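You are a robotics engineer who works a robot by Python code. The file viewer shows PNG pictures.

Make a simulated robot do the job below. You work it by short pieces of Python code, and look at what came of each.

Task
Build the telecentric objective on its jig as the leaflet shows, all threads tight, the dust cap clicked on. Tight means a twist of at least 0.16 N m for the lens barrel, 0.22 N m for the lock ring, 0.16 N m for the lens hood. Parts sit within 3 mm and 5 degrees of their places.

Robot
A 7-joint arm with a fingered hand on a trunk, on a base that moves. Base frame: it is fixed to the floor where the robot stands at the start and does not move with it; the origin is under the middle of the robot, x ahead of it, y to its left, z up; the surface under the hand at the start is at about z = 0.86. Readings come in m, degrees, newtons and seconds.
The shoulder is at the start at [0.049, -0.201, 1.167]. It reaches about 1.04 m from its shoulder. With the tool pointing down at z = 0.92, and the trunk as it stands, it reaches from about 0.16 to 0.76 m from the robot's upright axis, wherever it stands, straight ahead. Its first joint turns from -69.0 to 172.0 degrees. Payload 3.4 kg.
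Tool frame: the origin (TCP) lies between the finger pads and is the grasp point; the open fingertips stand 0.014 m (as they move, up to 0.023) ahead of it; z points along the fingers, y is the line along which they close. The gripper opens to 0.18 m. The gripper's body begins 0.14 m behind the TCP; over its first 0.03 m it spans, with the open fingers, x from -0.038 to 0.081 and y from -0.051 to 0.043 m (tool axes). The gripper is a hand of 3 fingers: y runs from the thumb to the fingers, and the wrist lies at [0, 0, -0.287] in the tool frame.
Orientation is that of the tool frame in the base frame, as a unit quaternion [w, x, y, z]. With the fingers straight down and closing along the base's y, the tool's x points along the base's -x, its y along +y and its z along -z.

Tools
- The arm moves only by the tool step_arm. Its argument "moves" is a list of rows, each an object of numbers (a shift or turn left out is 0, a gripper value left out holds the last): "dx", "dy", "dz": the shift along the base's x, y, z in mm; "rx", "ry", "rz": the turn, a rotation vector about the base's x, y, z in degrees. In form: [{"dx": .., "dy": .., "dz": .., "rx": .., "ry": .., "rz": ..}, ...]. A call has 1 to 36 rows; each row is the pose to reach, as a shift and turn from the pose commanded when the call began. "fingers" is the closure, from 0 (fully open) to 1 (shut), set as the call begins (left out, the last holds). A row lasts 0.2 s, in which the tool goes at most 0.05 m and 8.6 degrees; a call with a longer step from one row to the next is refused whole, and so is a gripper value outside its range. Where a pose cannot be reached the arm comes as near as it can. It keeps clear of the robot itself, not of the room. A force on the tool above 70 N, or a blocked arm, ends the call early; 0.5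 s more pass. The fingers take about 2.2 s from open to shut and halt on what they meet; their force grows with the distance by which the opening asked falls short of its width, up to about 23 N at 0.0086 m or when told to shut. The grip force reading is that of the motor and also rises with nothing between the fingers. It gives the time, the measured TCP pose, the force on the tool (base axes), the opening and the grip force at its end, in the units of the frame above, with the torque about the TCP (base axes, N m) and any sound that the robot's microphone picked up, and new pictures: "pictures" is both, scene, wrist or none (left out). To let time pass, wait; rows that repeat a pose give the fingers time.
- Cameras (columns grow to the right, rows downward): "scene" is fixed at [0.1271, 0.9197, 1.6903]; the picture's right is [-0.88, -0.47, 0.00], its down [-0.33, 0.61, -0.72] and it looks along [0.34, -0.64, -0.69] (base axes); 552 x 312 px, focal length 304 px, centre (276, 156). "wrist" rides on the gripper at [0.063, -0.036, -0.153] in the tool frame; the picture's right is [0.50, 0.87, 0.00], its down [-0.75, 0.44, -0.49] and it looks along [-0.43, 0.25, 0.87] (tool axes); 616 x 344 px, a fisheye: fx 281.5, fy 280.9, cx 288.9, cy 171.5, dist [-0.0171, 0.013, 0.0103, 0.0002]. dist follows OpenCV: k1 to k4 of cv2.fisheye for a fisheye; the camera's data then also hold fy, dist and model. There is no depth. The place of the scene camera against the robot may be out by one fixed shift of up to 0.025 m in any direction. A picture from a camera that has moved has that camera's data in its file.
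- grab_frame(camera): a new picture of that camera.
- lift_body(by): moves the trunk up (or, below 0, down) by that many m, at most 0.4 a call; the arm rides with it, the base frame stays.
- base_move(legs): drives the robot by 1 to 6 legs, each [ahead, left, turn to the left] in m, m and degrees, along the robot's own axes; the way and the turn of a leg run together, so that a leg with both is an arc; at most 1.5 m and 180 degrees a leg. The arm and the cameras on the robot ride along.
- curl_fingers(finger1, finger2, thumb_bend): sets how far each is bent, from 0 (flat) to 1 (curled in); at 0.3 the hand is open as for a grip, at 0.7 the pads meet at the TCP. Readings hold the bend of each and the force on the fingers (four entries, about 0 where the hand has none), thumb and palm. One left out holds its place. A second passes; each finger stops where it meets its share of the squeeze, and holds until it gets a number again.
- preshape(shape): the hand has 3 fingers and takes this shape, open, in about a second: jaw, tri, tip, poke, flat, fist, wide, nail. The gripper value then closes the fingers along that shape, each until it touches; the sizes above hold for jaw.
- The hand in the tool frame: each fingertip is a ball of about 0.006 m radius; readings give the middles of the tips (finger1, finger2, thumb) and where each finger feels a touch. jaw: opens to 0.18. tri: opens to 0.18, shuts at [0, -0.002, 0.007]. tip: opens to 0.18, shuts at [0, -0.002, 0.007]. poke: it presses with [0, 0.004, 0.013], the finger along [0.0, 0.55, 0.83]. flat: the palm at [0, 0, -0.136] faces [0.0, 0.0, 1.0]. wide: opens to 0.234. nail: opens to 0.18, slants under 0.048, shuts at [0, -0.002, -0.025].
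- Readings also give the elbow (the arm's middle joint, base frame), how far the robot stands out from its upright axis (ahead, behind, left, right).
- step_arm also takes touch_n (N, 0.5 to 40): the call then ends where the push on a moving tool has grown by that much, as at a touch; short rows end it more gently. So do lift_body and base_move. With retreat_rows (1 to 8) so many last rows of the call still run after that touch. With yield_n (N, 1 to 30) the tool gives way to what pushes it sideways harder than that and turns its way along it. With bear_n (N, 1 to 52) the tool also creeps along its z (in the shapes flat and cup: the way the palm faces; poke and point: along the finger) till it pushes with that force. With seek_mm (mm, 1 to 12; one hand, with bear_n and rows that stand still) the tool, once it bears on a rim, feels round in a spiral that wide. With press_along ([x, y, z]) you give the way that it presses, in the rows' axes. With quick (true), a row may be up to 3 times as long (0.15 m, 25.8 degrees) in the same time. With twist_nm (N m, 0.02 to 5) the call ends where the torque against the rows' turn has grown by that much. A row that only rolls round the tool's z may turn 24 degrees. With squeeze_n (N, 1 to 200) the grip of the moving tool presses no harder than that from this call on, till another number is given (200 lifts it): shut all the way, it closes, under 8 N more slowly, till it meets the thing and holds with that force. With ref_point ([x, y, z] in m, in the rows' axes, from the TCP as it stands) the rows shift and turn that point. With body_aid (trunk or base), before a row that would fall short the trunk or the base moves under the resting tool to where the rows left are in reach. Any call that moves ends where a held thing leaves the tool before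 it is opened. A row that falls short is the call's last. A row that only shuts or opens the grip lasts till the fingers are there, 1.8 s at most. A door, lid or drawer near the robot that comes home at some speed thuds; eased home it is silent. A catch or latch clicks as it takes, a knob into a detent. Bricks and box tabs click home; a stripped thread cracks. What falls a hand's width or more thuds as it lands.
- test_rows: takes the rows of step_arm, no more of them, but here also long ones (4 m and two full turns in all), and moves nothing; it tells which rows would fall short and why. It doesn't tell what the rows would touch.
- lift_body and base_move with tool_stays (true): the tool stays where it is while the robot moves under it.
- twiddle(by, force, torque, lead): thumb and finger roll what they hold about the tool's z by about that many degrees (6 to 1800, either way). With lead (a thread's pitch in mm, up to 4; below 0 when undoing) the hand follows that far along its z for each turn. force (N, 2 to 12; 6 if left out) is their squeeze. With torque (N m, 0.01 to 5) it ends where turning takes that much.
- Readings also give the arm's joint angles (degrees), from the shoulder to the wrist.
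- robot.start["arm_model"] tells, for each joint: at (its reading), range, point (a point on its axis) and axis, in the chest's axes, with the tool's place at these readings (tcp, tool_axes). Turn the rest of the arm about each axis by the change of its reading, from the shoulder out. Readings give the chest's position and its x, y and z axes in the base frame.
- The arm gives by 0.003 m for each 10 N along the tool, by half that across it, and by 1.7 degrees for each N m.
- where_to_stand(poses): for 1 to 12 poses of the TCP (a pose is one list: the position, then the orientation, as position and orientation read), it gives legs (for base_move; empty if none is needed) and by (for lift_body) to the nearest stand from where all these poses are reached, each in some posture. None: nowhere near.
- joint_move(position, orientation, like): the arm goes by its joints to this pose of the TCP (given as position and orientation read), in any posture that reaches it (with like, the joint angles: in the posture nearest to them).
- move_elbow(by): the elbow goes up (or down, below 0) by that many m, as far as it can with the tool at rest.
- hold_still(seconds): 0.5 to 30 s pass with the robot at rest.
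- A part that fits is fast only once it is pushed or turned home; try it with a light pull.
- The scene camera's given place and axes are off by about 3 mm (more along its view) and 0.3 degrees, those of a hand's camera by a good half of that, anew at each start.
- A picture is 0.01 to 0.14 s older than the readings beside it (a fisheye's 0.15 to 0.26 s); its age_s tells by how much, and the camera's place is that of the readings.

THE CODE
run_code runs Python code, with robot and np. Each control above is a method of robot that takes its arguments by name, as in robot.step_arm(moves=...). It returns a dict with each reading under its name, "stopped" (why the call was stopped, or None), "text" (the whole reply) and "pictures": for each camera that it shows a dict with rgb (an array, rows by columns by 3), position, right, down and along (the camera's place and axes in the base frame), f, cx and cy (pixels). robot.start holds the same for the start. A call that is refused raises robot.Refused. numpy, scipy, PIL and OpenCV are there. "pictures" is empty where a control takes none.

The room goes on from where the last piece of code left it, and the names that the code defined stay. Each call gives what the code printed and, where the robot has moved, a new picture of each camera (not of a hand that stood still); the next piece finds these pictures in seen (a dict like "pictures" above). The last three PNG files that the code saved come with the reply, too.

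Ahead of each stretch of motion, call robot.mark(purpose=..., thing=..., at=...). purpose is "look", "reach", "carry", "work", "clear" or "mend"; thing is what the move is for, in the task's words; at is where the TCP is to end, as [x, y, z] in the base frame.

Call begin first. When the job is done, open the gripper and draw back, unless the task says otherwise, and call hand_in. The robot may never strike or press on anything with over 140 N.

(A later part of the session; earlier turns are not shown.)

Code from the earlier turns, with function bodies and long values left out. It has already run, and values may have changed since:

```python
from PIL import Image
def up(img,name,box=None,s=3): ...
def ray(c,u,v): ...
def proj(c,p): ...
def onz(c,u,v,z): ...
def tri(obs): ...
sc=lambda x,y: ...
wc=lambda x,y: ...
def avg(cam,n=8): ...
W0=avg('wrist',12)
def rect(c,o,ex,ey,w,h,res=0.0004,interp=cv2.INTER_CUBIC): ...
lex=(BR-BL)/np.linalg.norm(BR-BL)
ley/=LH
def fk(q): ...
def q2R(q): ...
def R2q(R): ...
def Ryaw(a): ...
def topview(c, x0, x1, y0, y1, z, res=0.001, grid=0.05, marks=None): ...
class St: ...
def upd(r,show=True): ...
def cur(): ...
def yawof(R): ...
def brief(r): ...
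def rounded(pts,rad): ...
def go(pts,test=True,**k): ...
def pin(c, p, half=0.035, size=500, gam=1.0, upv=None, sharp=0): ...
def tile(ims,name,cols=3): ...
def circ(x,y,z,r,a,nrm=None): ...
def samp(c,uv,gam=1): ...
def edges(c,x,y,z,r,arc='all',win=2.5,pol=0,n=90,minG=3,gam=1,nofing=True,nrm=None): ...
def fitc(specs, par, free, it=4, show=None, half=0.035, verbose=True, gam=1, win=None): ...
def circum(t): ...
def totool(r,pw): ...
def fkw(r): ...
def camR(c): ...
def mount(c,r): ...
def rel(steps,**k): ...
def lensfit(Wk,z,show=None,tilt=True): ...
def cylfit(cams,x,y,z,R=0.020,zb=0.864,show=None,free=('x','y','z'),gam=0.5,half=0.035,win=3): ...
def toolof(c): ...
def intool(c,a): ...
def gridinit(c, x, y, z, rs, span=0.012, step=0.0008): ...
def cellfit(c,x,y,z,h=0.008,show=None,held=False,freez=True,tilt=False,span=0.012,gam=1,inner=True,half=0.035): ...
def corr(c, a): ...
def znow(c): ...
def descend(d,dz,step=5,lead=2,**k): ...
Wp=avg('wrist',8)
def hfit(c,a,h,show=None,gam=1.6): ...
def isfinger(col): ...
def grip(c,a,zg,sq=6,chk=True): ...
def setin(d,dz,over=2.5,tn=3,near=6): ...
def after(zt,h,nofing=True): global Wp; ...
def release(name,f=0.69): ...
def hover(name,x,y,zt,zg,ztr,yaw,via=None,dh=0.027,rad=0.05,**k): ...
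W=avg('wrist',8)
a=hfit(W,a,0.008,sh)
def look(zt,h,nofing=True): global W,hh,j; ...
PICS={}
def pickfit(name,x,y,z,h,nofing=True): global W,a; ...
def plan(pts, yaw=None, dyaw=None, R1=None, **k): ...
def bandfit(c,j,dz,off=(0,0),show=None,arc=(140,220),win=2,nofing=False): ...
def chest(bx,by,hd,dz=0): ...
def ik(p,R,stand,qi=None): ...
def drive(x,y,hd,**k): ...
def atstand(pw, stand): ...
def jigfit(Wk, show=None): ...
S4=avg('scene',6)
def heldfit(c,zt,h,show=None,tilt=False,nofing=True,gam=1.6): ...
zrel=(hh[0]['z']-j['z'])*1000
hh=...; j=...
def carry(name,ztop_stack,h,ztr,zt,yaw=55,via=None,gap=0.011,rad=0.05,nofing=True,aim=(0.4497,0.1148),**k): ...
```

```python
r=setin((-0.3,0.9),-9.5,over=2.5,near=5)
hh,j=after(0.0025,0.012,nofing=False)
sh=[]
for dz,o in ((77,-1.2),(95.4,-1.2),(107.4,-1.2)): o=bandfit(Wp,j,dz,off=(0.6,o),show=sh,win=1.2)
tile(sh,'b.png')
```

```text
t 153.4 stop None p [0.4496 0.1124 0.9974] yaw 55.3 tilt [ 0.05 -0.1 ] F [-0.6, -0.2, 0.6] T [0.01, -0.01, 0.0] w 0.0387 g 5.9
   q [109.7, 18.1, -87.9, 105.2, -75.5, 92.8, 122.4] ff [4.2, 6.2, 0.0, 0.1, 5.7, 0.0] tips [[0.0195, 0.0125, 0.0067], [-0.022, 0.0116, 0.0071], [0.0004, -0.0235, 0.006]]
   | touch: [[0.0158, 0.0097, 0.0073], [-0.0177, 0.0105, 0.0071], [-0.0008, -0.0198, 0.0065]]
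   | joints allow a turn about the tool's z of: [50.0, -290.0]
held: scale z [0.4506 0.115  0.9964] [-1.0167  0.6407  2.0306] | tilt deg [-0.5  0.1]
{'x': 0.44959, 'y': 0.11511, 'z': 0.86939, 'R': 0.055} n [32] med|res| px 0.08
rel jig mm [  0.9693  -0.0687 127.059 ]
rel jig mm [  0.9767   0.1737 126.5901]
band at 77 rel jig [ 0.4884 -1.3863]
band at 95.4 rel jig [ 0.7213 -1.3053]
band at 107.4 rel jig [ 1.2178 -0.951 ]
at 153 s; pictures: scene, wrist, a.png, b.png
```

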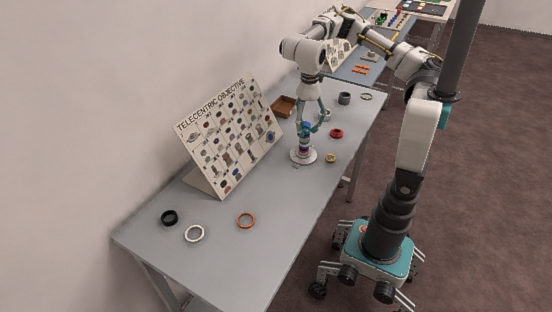

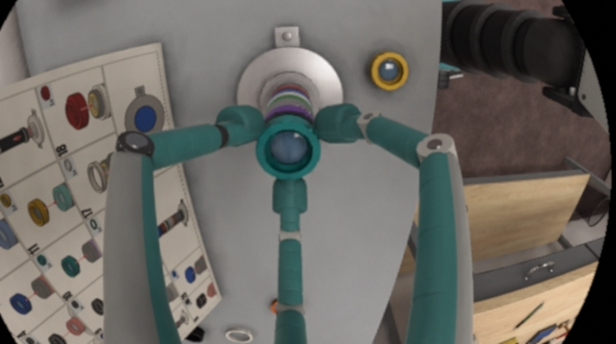

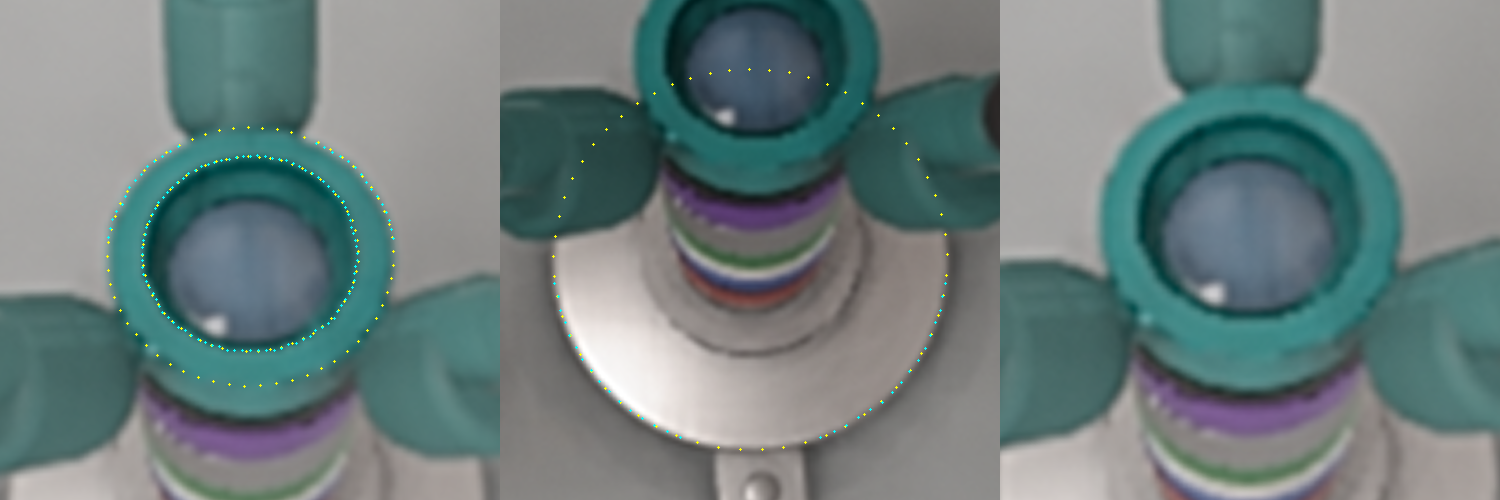

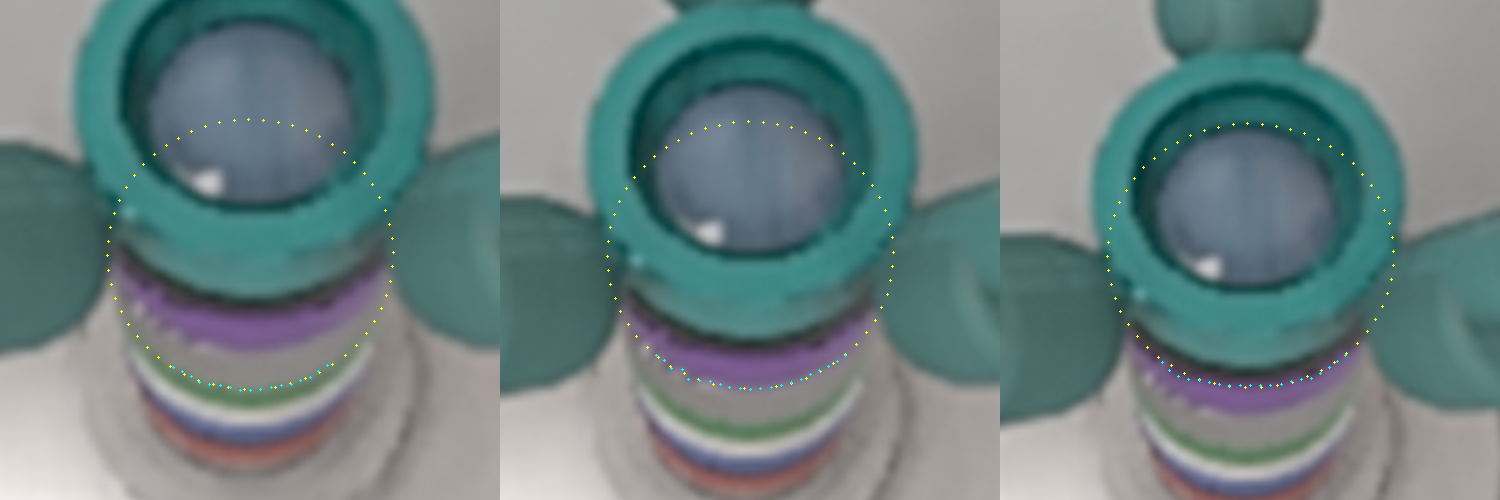

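```python
release('teal lens',0.68)
r=hover('yellow lens',0.3455,0.089,0.874,0.876,1.045,44,rad=0.03,v=0.035,test=True)
pickfit('yellow',0.3455,0.089,0.874,0.011)
im,vc=pin(W,(0.449,0.115,0.93),0.085,size=1000,gam=0.8,sharp=1);Image.fromarray(im).save('b.png')
```

```text
test(15 rows): every row is in reach
fingertips at the last pose, as now bent (base frame): [[0.312, 0.083, 0.894], [0.355, 0.125, 0.894], [0.369, 0.066, 0.894]]
t 157.6 stop None p [0.3449 0.0907 0.9014] yaw 43.9 tilt [ 0.04 -0.11] F [0.8, -0.5, 0.6] T [0.0, 0.0, 0.01] w 0.0586 g 0.0
   q [105.6, 17.5, -95.7, 124.6, -83.4, 82.6, 152.3] ff [0.1, 0.1, 0.1, 0.1, 0.0, 0.0] tips [[0.0304, 0.0169, 0.0062], [-0.0307, 0.0177, 0.0065], [-0.0001, -0.0357, 0.0068]]
   | mean force: [0.08, 0.07, 0.18]
   | joints allow a turn about the tool's z of: [20.0, -320.0]
{'x': 0.34477, 'y': 0.09087, 'z': 0.87452, 'R': 0.02, 'ri': 0.0151, 'h': 0.01197} n [43, 90, 21] med|res| px 0.10
[ 0.9586 -0.7403 27.033 ] [0.345  0.0921 0.9016]
at 158 s; pictures: scene, wrist, a.png, b.png
```

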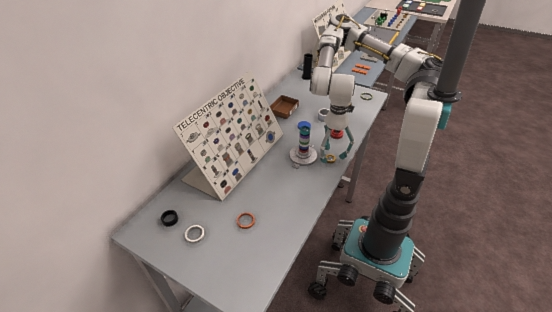

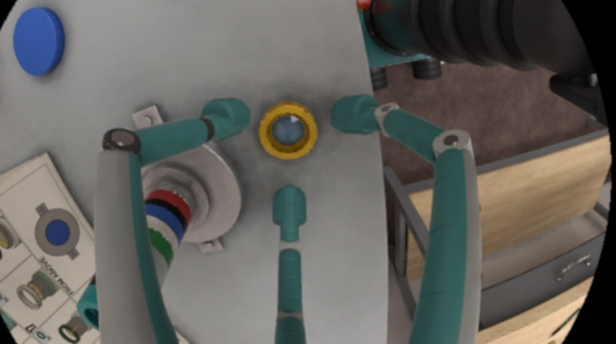

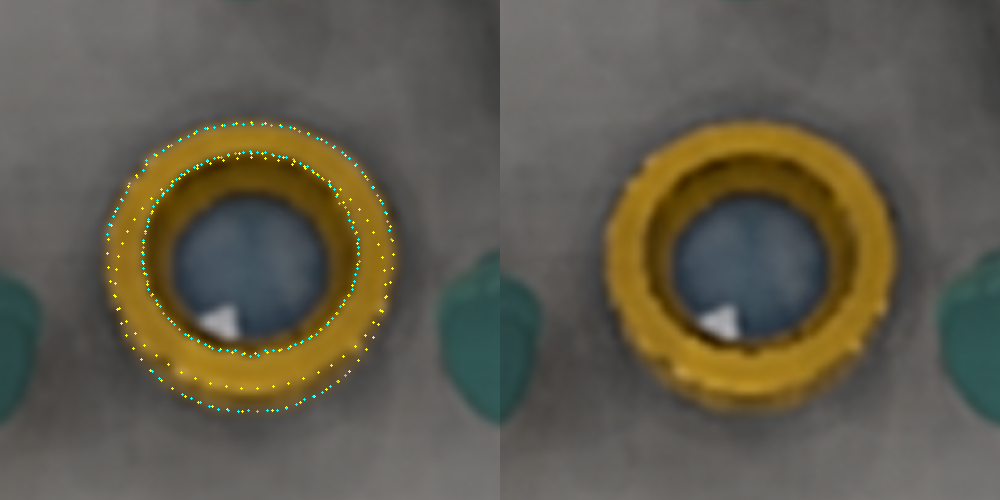

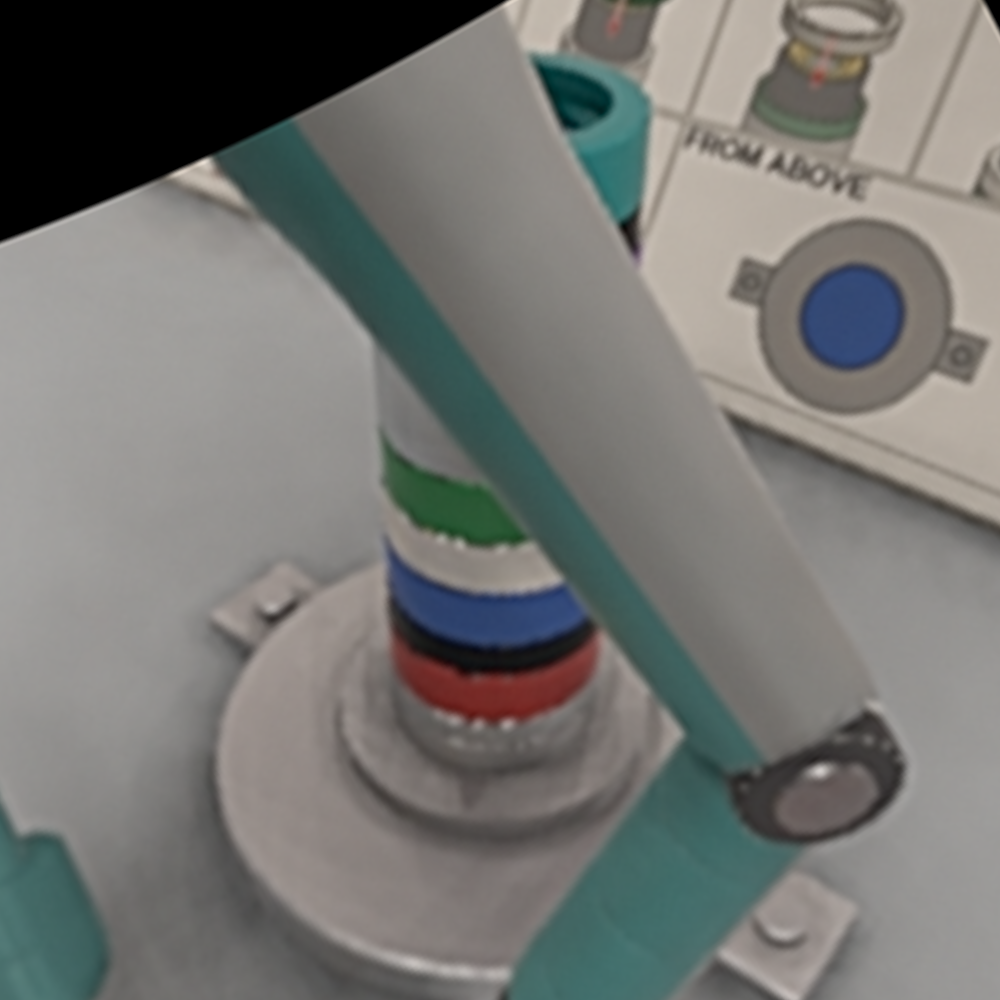

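```python
if grip(W,a,0.8767):
    carry('yellow lens',0.9968,0.012,1.06,0.0015,rad=0.03,v=0.035,aim=(0.4502,0.1155))
    sh=[]
    for dz,o in ((95.4,-1.3),(107.4,-1.1),(115.4,-0.5)): o=bandfit(W,j,dz,off=(0.8,o),show=sh,win=1.2)
    tile(sh,'b.png')
```

```text
corr [-0.4076 -2.113 ]
t 159.4 stop None p [0.344  0.0889 0.8755] yaw 43.9 tilt [ 0.04 -0.11] F [0.5, 0.9, -0.6] T [0.0, 0.0, 0.01] w 0.0586 g 0.1
   q [103.5, 17.4, -98.0, 125.0, -86.7, 81.3, 152.9] ff [0.1, 0.0, 0.1, 0.0, 0.0, 0.0] tips [[0.0304, 0.0169, 0.0062], [-0.0307, 0.0177, 0.0065], [-0.0001, -0.0357, 0.0068]]
   | joints allow a turn about the tool's z of: [20.0, -320.0]
still there? 0.89
t 161.0 stop None p [0.3441 0.089  0.8756] yaw 43.9 tilt [ 0.04 -0.11] F [0.7, 0.2, 0.6] T [0.01, -0.02, 0.0] w 0.0361 g 5.9
   q [103.5, 17.4, -97.9, 125.0, -86.7, 81.3, 152.9] ff [4.7, 5.1, 0.0, 0.0, 4.9, 0.0] tips [[0.022, 0.0122, 0.0072], [-0.0208, 0.0119, 0.0069], [0.0007, -0.024, 0.0064]]
   | mean force: [0.06, -0.07, 0.05]
   | touch: [[0.0177, 0.01, 0.0068], [-0.0176, 0.01, 0.0071], [0.0001, -0.0201, 0.0071]]
   | joints allow a turn about the tool's z of: [20.0, -320.0]
held: scale z [0.342  0.0894 0.8737] [0.7966 1.468  2.1451] | tilt deg [ 0.2 -0.4]
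t 164.4 stop None p [0.4536 0.1157 1.0222] yaw 54.5 tilt [-0.05  0.1 ] F [0.2, -0.1, -0.7] T [0.0, 0.03, 0.01] w 0.036 g 6.2
   q [110.9, 17.9, -85.9, 103.4, -73.8, 95.0, 122.1] ff [4.6, 5.4, 0.1, 0.1, 5.4, 0.0] tips [[0.022, 0.0122, 0.0072], [-0.0208, 0.0115, 0.0081], [0.0007, -0.024, 0.0064]]
   | mean force: [0.07, 0.15, -0.4]
   | touch: [[0.0161, 0.0104, 0.0068], [-0.0183, 0.0088, 0.0064], [-0.0002, -0.0203, 0.0071]]
   | joints allow a turn about the tool's z of: [90.0, -290.0]
held: scale z [0.4503 0.1146 1.0208] [0.5818 1.2076 1.8567] | tilt deg [-0.6 -0.1]
tips (array([0.0008, 0.0003]), np.float64(0.02431442574506724))
{'x': 0.44784, 'y': 0.11448, 'z': 0.8687, 'R': 0.055} n [32] med|res| px 0.09
rel jig mm [  2.4412   0.1671 152.0625]
rel jig mm [  2.4571   0.3148 151.7722]
band at 95.4 rel jig [ 1.3626 -1.2811]
band at 107.4 rel jig [ 1.0557 -1.4301]
band at 115.4 rel jig [ 0.9609 -1.19  ]
at 164 s; pictures: scene, wrist, a.png, b.png
```

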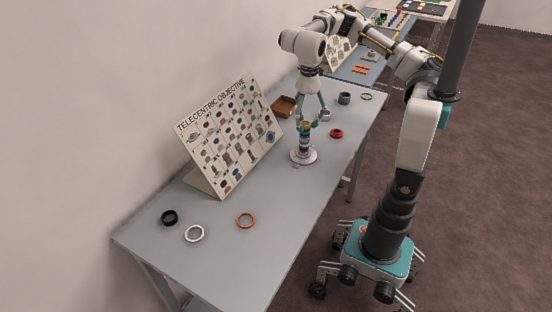

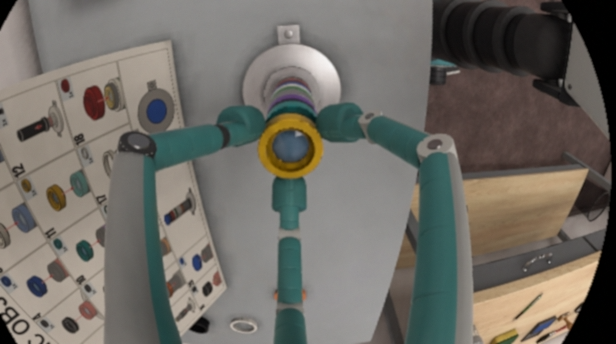

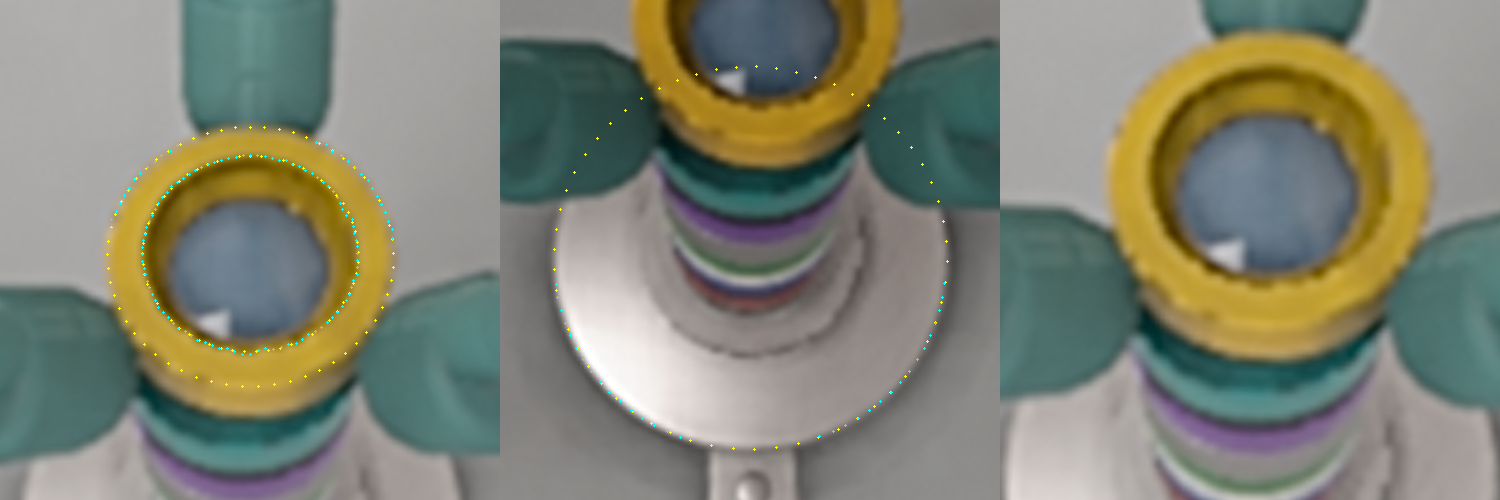

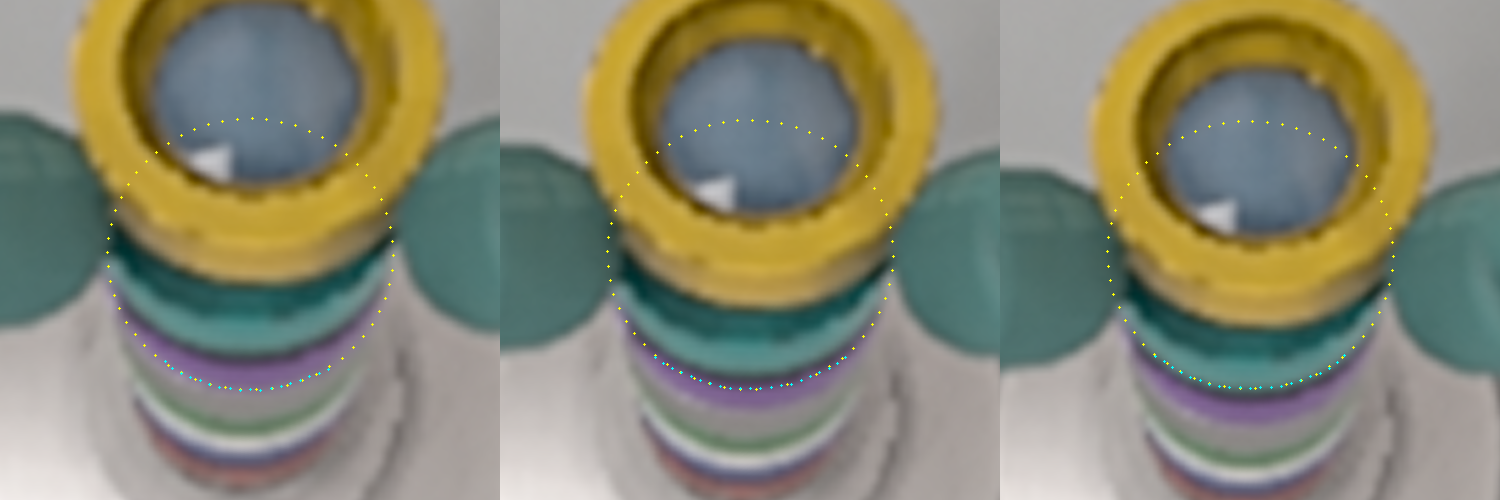

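```python
r=setin((-1.6,-0.4),-12.5,over=2.5,near=5)
hh,j=after(0.002,0.012)
sh=[]
for dz,o in ((95.4,-1.3),(107.4,-1.1),(115.4,-1),(127.2,-0.5)): o=bandfit(Wp,j,dz,off=(0.8,o),show=sh,win=1.2)
tile(sh,'b.png',4)
```

```text
t 166.5 stop stopped in row 7: the force on the tool changed by as much as was asked; the commanded pose now lies on the row's line, as far along as the tool got p [0.4521 0.1147 1.0095] yaw 54.5 tilt [-0.05  0.1 ] F [1.1, 0.1, 1.3] T [0.01, 0.0, 0.0] w 0.0372 g 6.1
   q [109.8, 18.1, -86.6, 104.4, -74.9, 94.1, 122.6] ff [4.6, 5.8, 0.1, 0.1, 5.2, 0.1] tips [[0.022, 0.0122, 0.0072], [-0.0213, 0.0117, 0.0077], [0.0007, -0.024, 0.0064]]
   | touch: [[0.0177, 0.01, 0.0077], [-0.0166, 0.0103, 0.0068], [-0.0003, -0.0201, 0.0074]]
   | joints allow a turn about the tool's z of: [50.0, -290.0]
   | stopped in row 7: the force on the tool changed by as much as was asked; the commanded pose now lies on the row's line, as far along as the tool got
held: scale z [0.4495 0.1139 1.0064] [0.8022 1.3253 1.3389] | tilt deg [-0.1  0.5]
{'x': 0.44902, 'y': 0.11489, 'z': 0.86722, 'R': 0.055} n [32] med|res| px 0.08
rel jig mm [  0.4759  -0.9866 139.2029]
rel jig mm [  0.4905  -0.6466 138.5403]
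band at 95.4 rel jig [ 1.2191 -1.23  ]
band at 107.4 rel jig [ 0.8677 -1.3421]
band at 115.4 rel jig [ 0.8291 -1.2811]
band at 127.2 rel jig [ 0.3277 -1.0891]
at 167 s; pictures: scene, wrist, a.png, b.png
```

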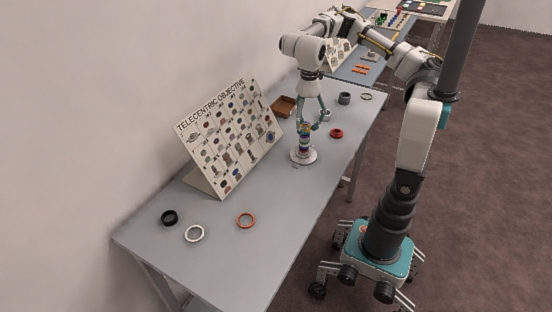

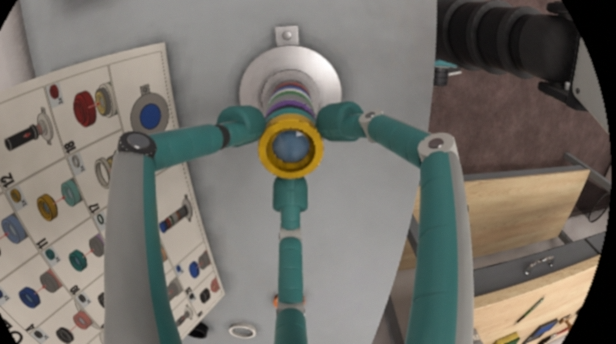

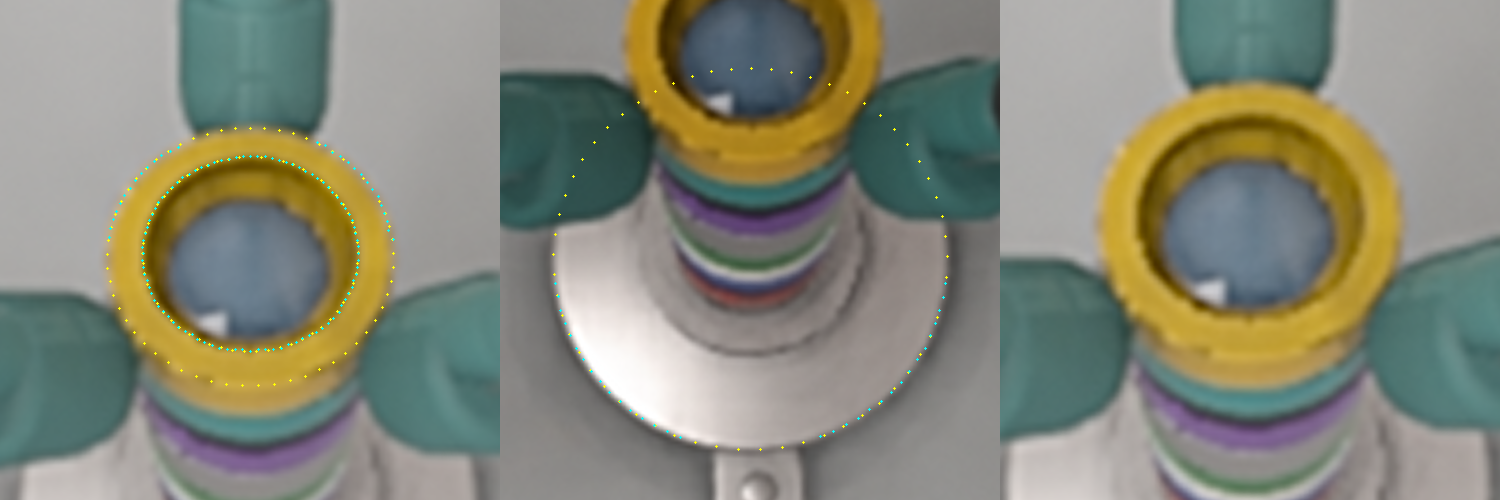

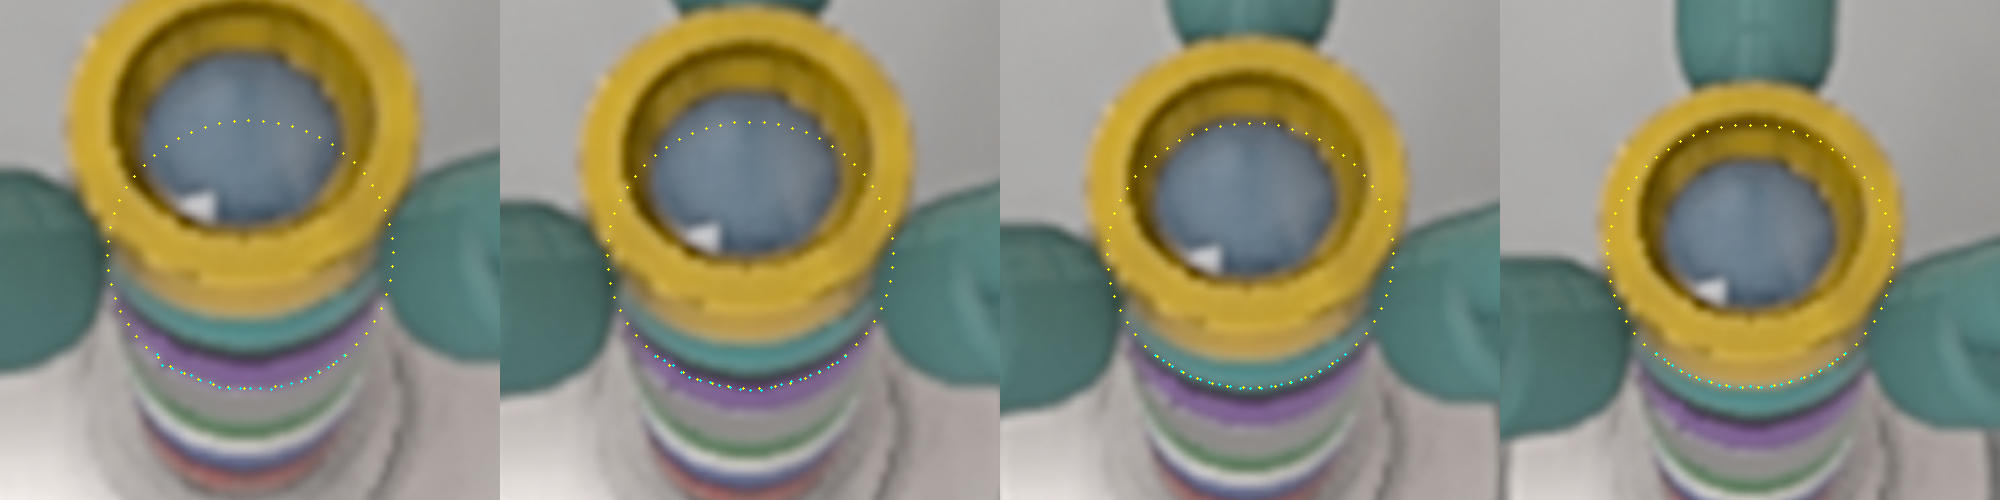

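```python
Wg_=PICS['green']
ims=[pin(W0,(0.68,-0.453,0.925),0.085,size=600,gam=0.45,sharp=1)[0],pin(Wg_,(0.68,-0.453,0.925),0.085,size=600,gam=0.45,sharp=1)[0],pin(S4,(0.672,-0.466,0.925),0.085,size=600,gam=0.6,sharp=.5)[0]]
tile(ims,'a.png')
BR=np.array([0.5809,0.0367,0.8614]);TL=BR-0.42*lex-0.297*ley
Image.fromarray(rect(W,TL+0.2*lex+0.02*ley,lex,ley,0.23,0.22,0.0002)).save('b.png')
Image.fromarray(rect(PICS['teal'],TL-0.0*lex+0.12*ley,lex,ley,0.3,0.18,0.0002)).save('c.png')
```

```text
at 167 s; pictures: a.png, b.png, c.png
```

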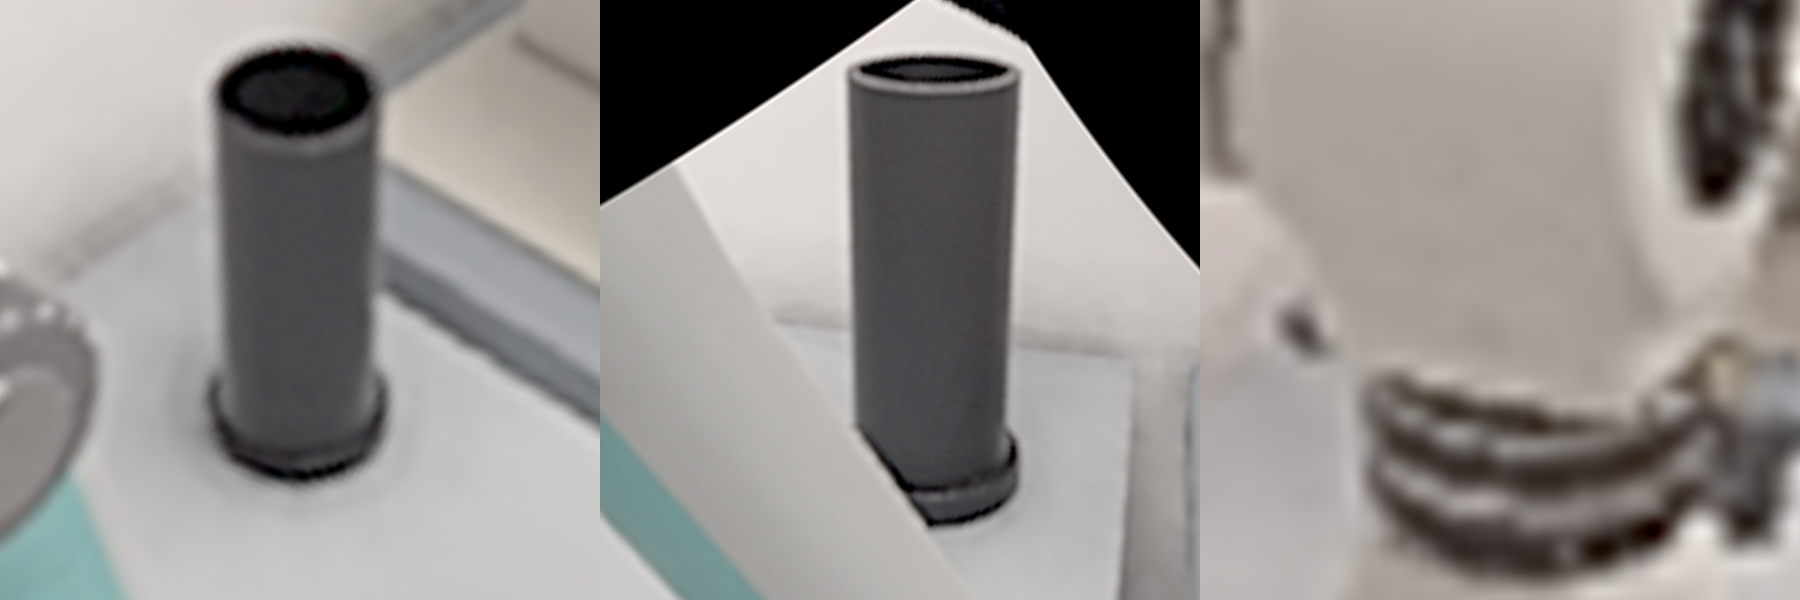

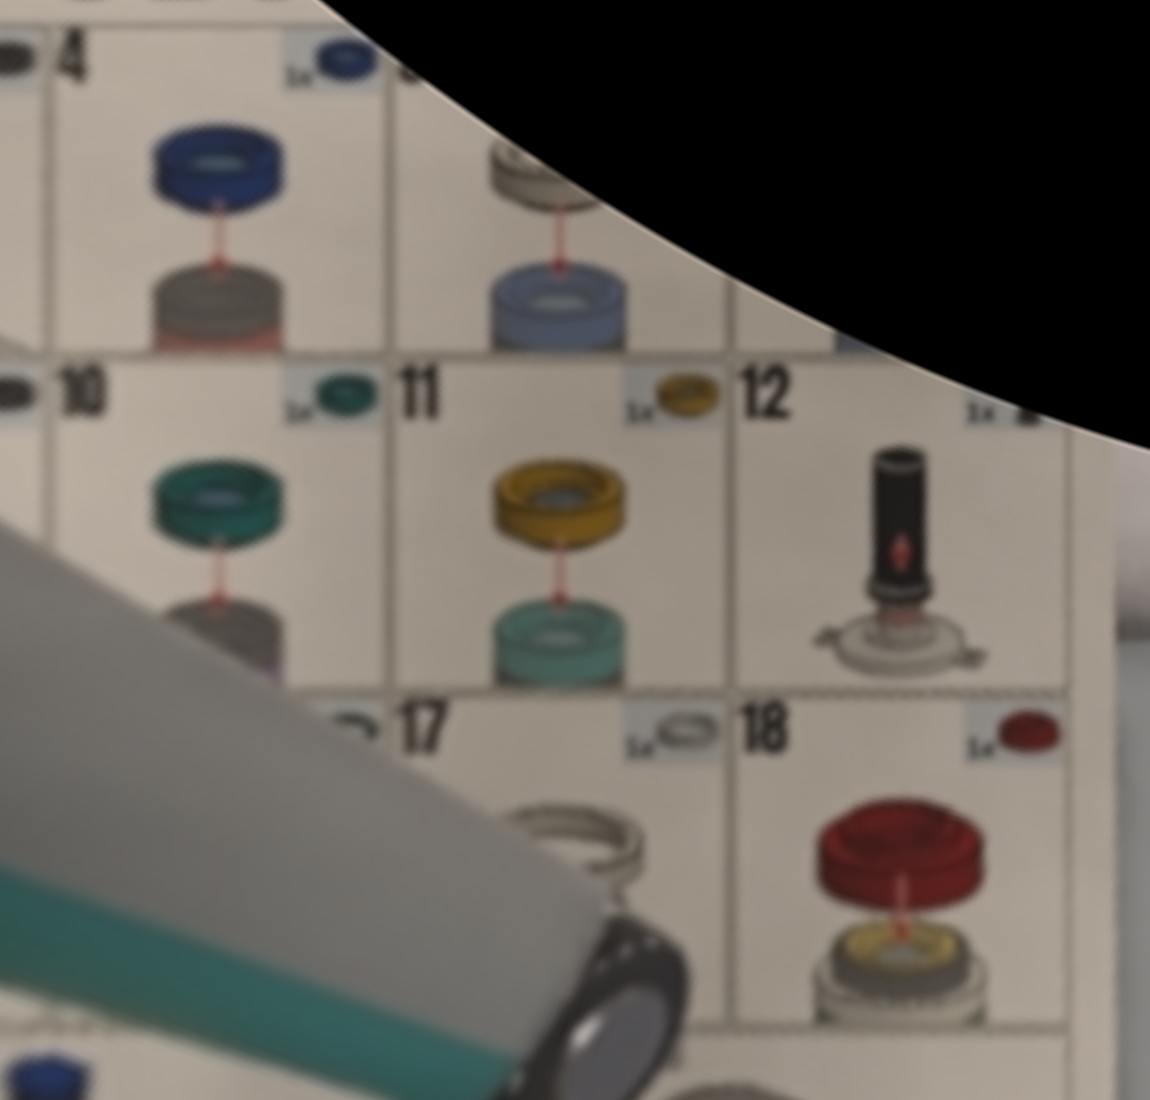

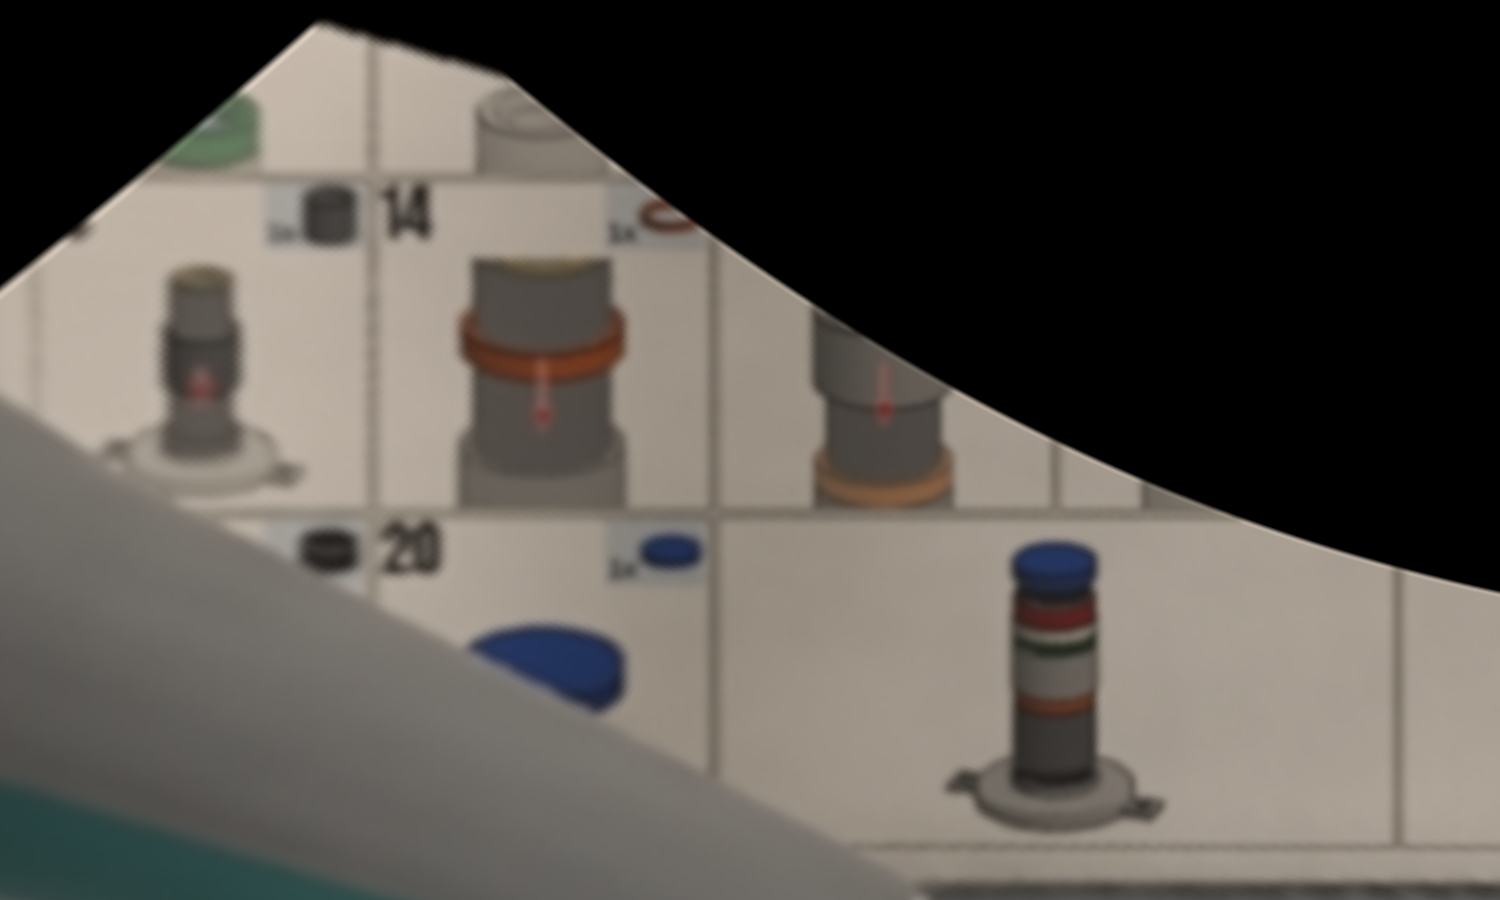

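```python
def sideedges(c,x,y,zs,r,win=3,gam=1.6,nrm=(0,0),z0=0):
    # silhouette points of an upright cylinder: returns for both sides the lateral offset (m) and range
    out=[]
    for z in zs:
        cx,cy=x+nrm[0]*(z-z0),y+nrm[1]*(z-z0)
        d=np.array([cx,cy])-c['position'][:2];D=np.linalg.norm(d);d/=D;n=np.array([-d[1],d[0]]);row=[]
        for sg in (1,-1):
            w0=D*np.tan(np.arcsin(r/D));s=sg*w0+np.arange(-0.004,0.004,0.0001)
            P=np.c_[cx+n[0]*s,cy+n[1]*s,np.full(len(s),z)];col=samp(c,proj(c,P),gam)
            g=np.linalg.norm(col[8:]-col[:-8],axis=1);k=g.argmax();row.append(np.arctan(s[k+4]/D))
        mid=(row[0]+row[1])/2;hw=(row[0]-row[1])/2
        out.append((z,D*mid*1000,D*np.sin(hw)*1000))
    return np.array(out),n
print(sideedges(Wg_,0.68,-0.453,np.arange(0.9,0.99,0.02),0.0235));print(sideedges(W0,0.68,-0.453,np.arange(0.9,0.99,0.02),0.0235))
sh=[]
b=fitc([dict(c=Wg_,r='R',arc='far',gam=1.6),dict(c=W0,r='R',arc='far',gam=1.6)],dict(x=0.68,y=-0.453,z=0.99,R=0.0235),['x','y','z'],it=7,show=sh,gam=0.5,win=4)
tile(sh,'a.png',2)
up(Wg_['rgb'],'b.png',(0,0,200,344),3)
print('neighbour leaflet corner',onz(Wg_,68,112,0.86),onz(W0,137/2.5,88/2.5,0.86))
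print('table back edge',onz(Wg_,30,225,0.86),onz(W0,300/2.5,410/2.5,0.86))
```

```text
(array([[ 0.9   , -0.0991, 26.9609],
       [ 0.92  , -3.5765, 23.4965],
       [ 0.94  , -0.2975, 26.7634],
       [ 0.96  , -2.7806, 24.2898],
       [ 0.98  , -3.2282, 23.8437]]), array([-0.1937,  0.9811]))
(array([[ 0.9   ,  0.2493, 22.8527],
       [ 0.92  ,  0.5485, 22.5539],
       [ 0.94  ,  1.5961, 21.6073],
       [ 0.96  ,  0.748 , 22.4543],
       [ 0.98  ,  0.6981, 22.6037]]), array([0.7441, 0.6681]))
{'x': 0.68927, 'y': -0.46143, 'z': 0.98876, 'R': 0.0235} n [41, 43] med|res| px 0.20
neighbour leaflet corner [ 0.5865 -0.5666  0.86  ] [ 0.5843 -0.5746  0.86  ]
table back edge [ 0.7881 -0.5177  0.86  ] [ 0.7946 -0.3246  0.86  ]
at 167 s; pictures: a.png, b.png
```

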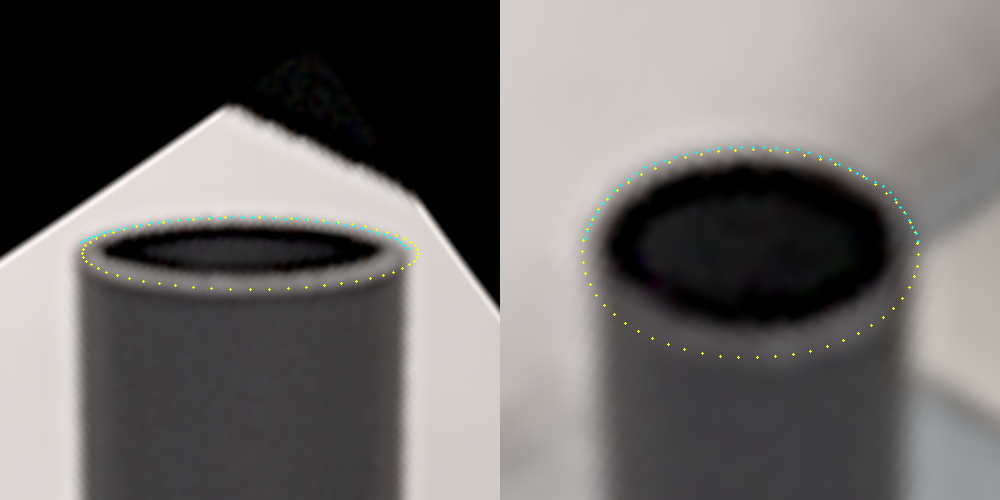

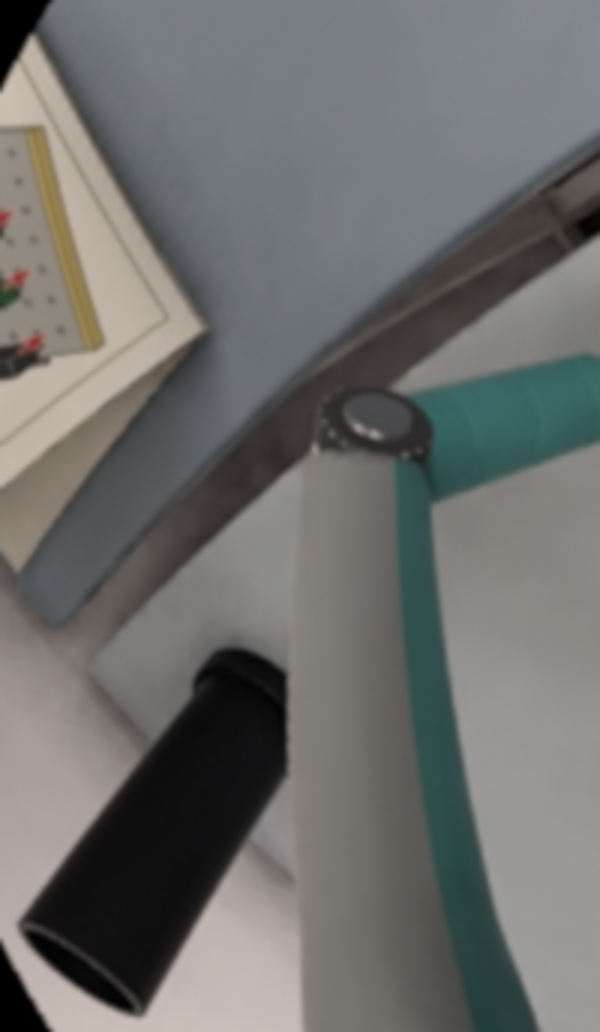

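```python
c=PICS['teal'];p,R=toolof(c)
for u,v in ((122,141),(96,160),(100,340)):
    o,d=ray(c,u,v);o=R.T@(o-p);d=R.T@d;print('thumb plane',o-d*o[0]/d[0])
p=cur()[0]
t=go([(p[0],p[1],1.075),(0.688,-0.461,1.075),(0.688,-0.461,0.985)],yaw=10,test='only')
if t['text'].startswith('every'):
    release('yellow lens',0.655)
    r=hover('lens barrel',0.688,-0.461,0.989,0.984,1.075,10,via=[(0.55,-0.3,1.075)],dh=0.03,rad=0.05,test=False)
    W=avg('wrist',8);PICS['barrel']=W
    im,vc=pin(W,(0.688,-0.461,0.94),0.07,size=900,gam=0.45,sharp=1);Image.fromarray(im).save('a.png')
```

```text
thumb plane [ 0.     -0.0735 -0.0658]
thumb plane [ 0.     -0.0747 -0.0829]
thumb plane [ 0.     -0.0443 -0.135 ]
test(27 rows): every row is in reach
fingertips at the last pose, as now bent (base frame): [[0.664, -0.452, 0.977], [0.706, -0.445, 0.977], [0.691, -0.484, 0.977]]
t 174.5 stop None p [ 0.6877 -0.459   1.019 ] yaw 10.3 tilt [-0.35  0.08] F [0.1, 0.7, -0.4] T [-0.01, -0.01, -0.02] w 0.0625 g 0.0
   q [111.5, 55.8, -93.5, 50.0, -89.7, 103.3, 73.6] ff [0.1, 0.1, 0.1, 0.1, 0.0, 0.0] tips [[0.0321, 0.0191, 0.0078], [-0.0323, 0.0188, 0.0065], [-0.0003, -0.0365, 0.0066]]
   | mean force: [-0.11, 0.02, -0.18]
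   | joints allow a turn about the tool's z of: [100.0, -240.0]
at 175 s; pictures: scene, wrist, a.png
```

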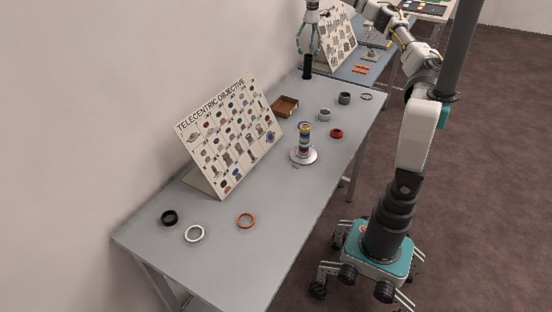

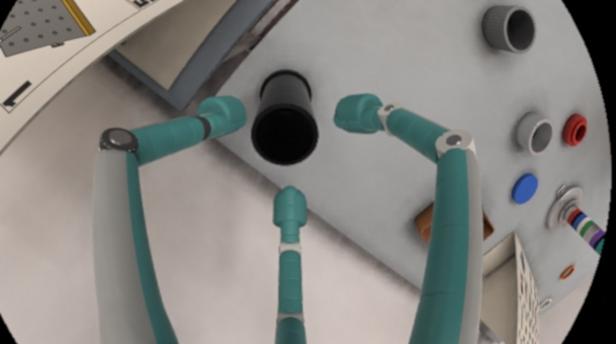

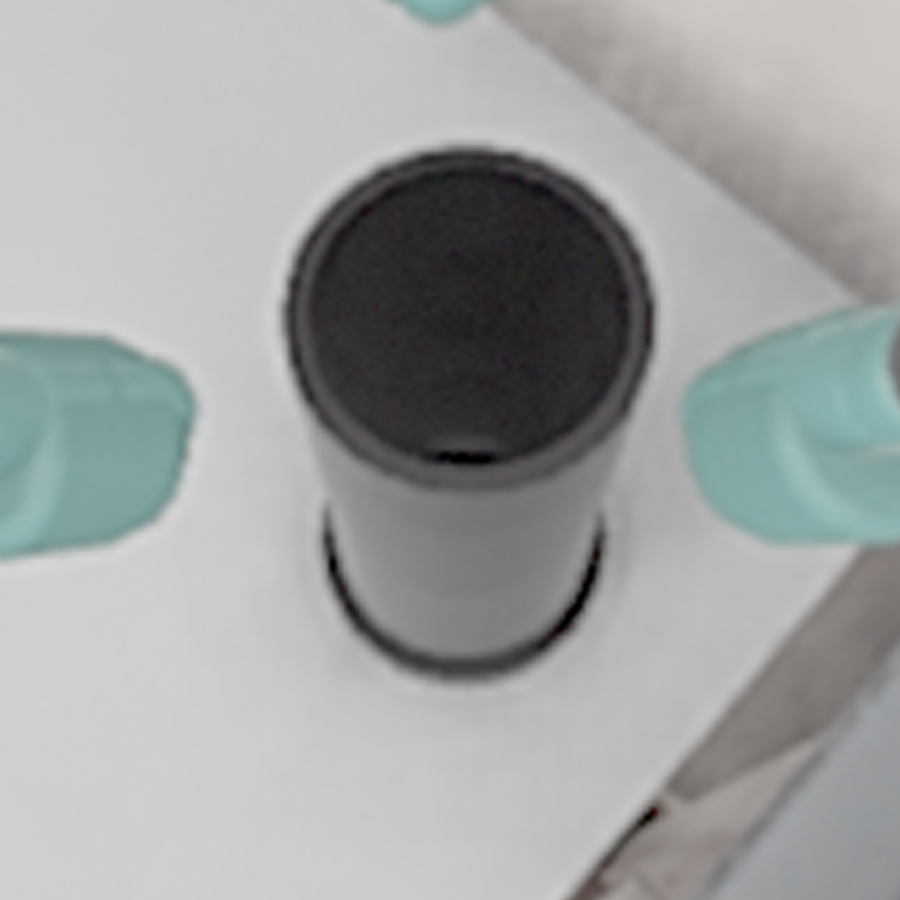

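```python
sh=[]
sp=[dict(c=W,r='R',arc=[(-100,100)],gam=1.6,minG=1),dict(c=W,r='ri',pol=1,gam=1,minG=0.7,win=1.5),dict(c=W,r='Rf',z='zf',arc=[(105,255)],pol=1,gam=1.6,minG=1)]
x,y=gridinit(W,0.688,-0.461,0.989,[(0.023,0,-100,100)],0.008)
b=fitc(sp,dict(x=x,y=y,z=0.989,R=0.023,ri=0.0208,Rf=0.0275,zf=0.861),['x','y','z','R','ri','Rf'],it=8,show=sh,gam=0.45,half=0.06)
b2=fitc(sp,dict(b,z=0.989),['x','y','R','ri','Rf'],it=8,show=sh,gam=0.45,half=0.06)
print(sideedges(W,b['x'],b['y'],np.arange(0.90,0.97,0.015),b['R']))
print(intool(W,b)*1000,toolof(W)[0])
tile(sh,'a.png',2)
```

```text
{'x': 0.69212, 'y': -0.46065, 'z': 0.9888, 'R': 0.02379, 'ri': 0.02044, 'Rf': 0.02855, 'zf': 0.861} n [51, 85, 38] med|res| px 0.10
{'x': 0.69205, 'y': -0.4607, 'z': 0.989, 'R': 0.02376, 'ri': 0.02042, 'Rf': 0.02847, 'zf': 0.861} n [51, 85, 38] med|res| px 0.10
(array([[ 0.9   , -0.1344, 23.9127],
       [ 0.915 , -0.2242, 23.8277],
       [ 0.93  , -0.0896, 23.9551],
       [ 0.945 , -0.0449, 23.7429],
       [ 0.96  ,  0.0896, 23.8703]]), array([-0.6226,  0.7826]))
[-2.6188 -1.4531 29.2946] [ 0.6894 -0.4597  1.0181]
at 175 s; pictures: a.png
```

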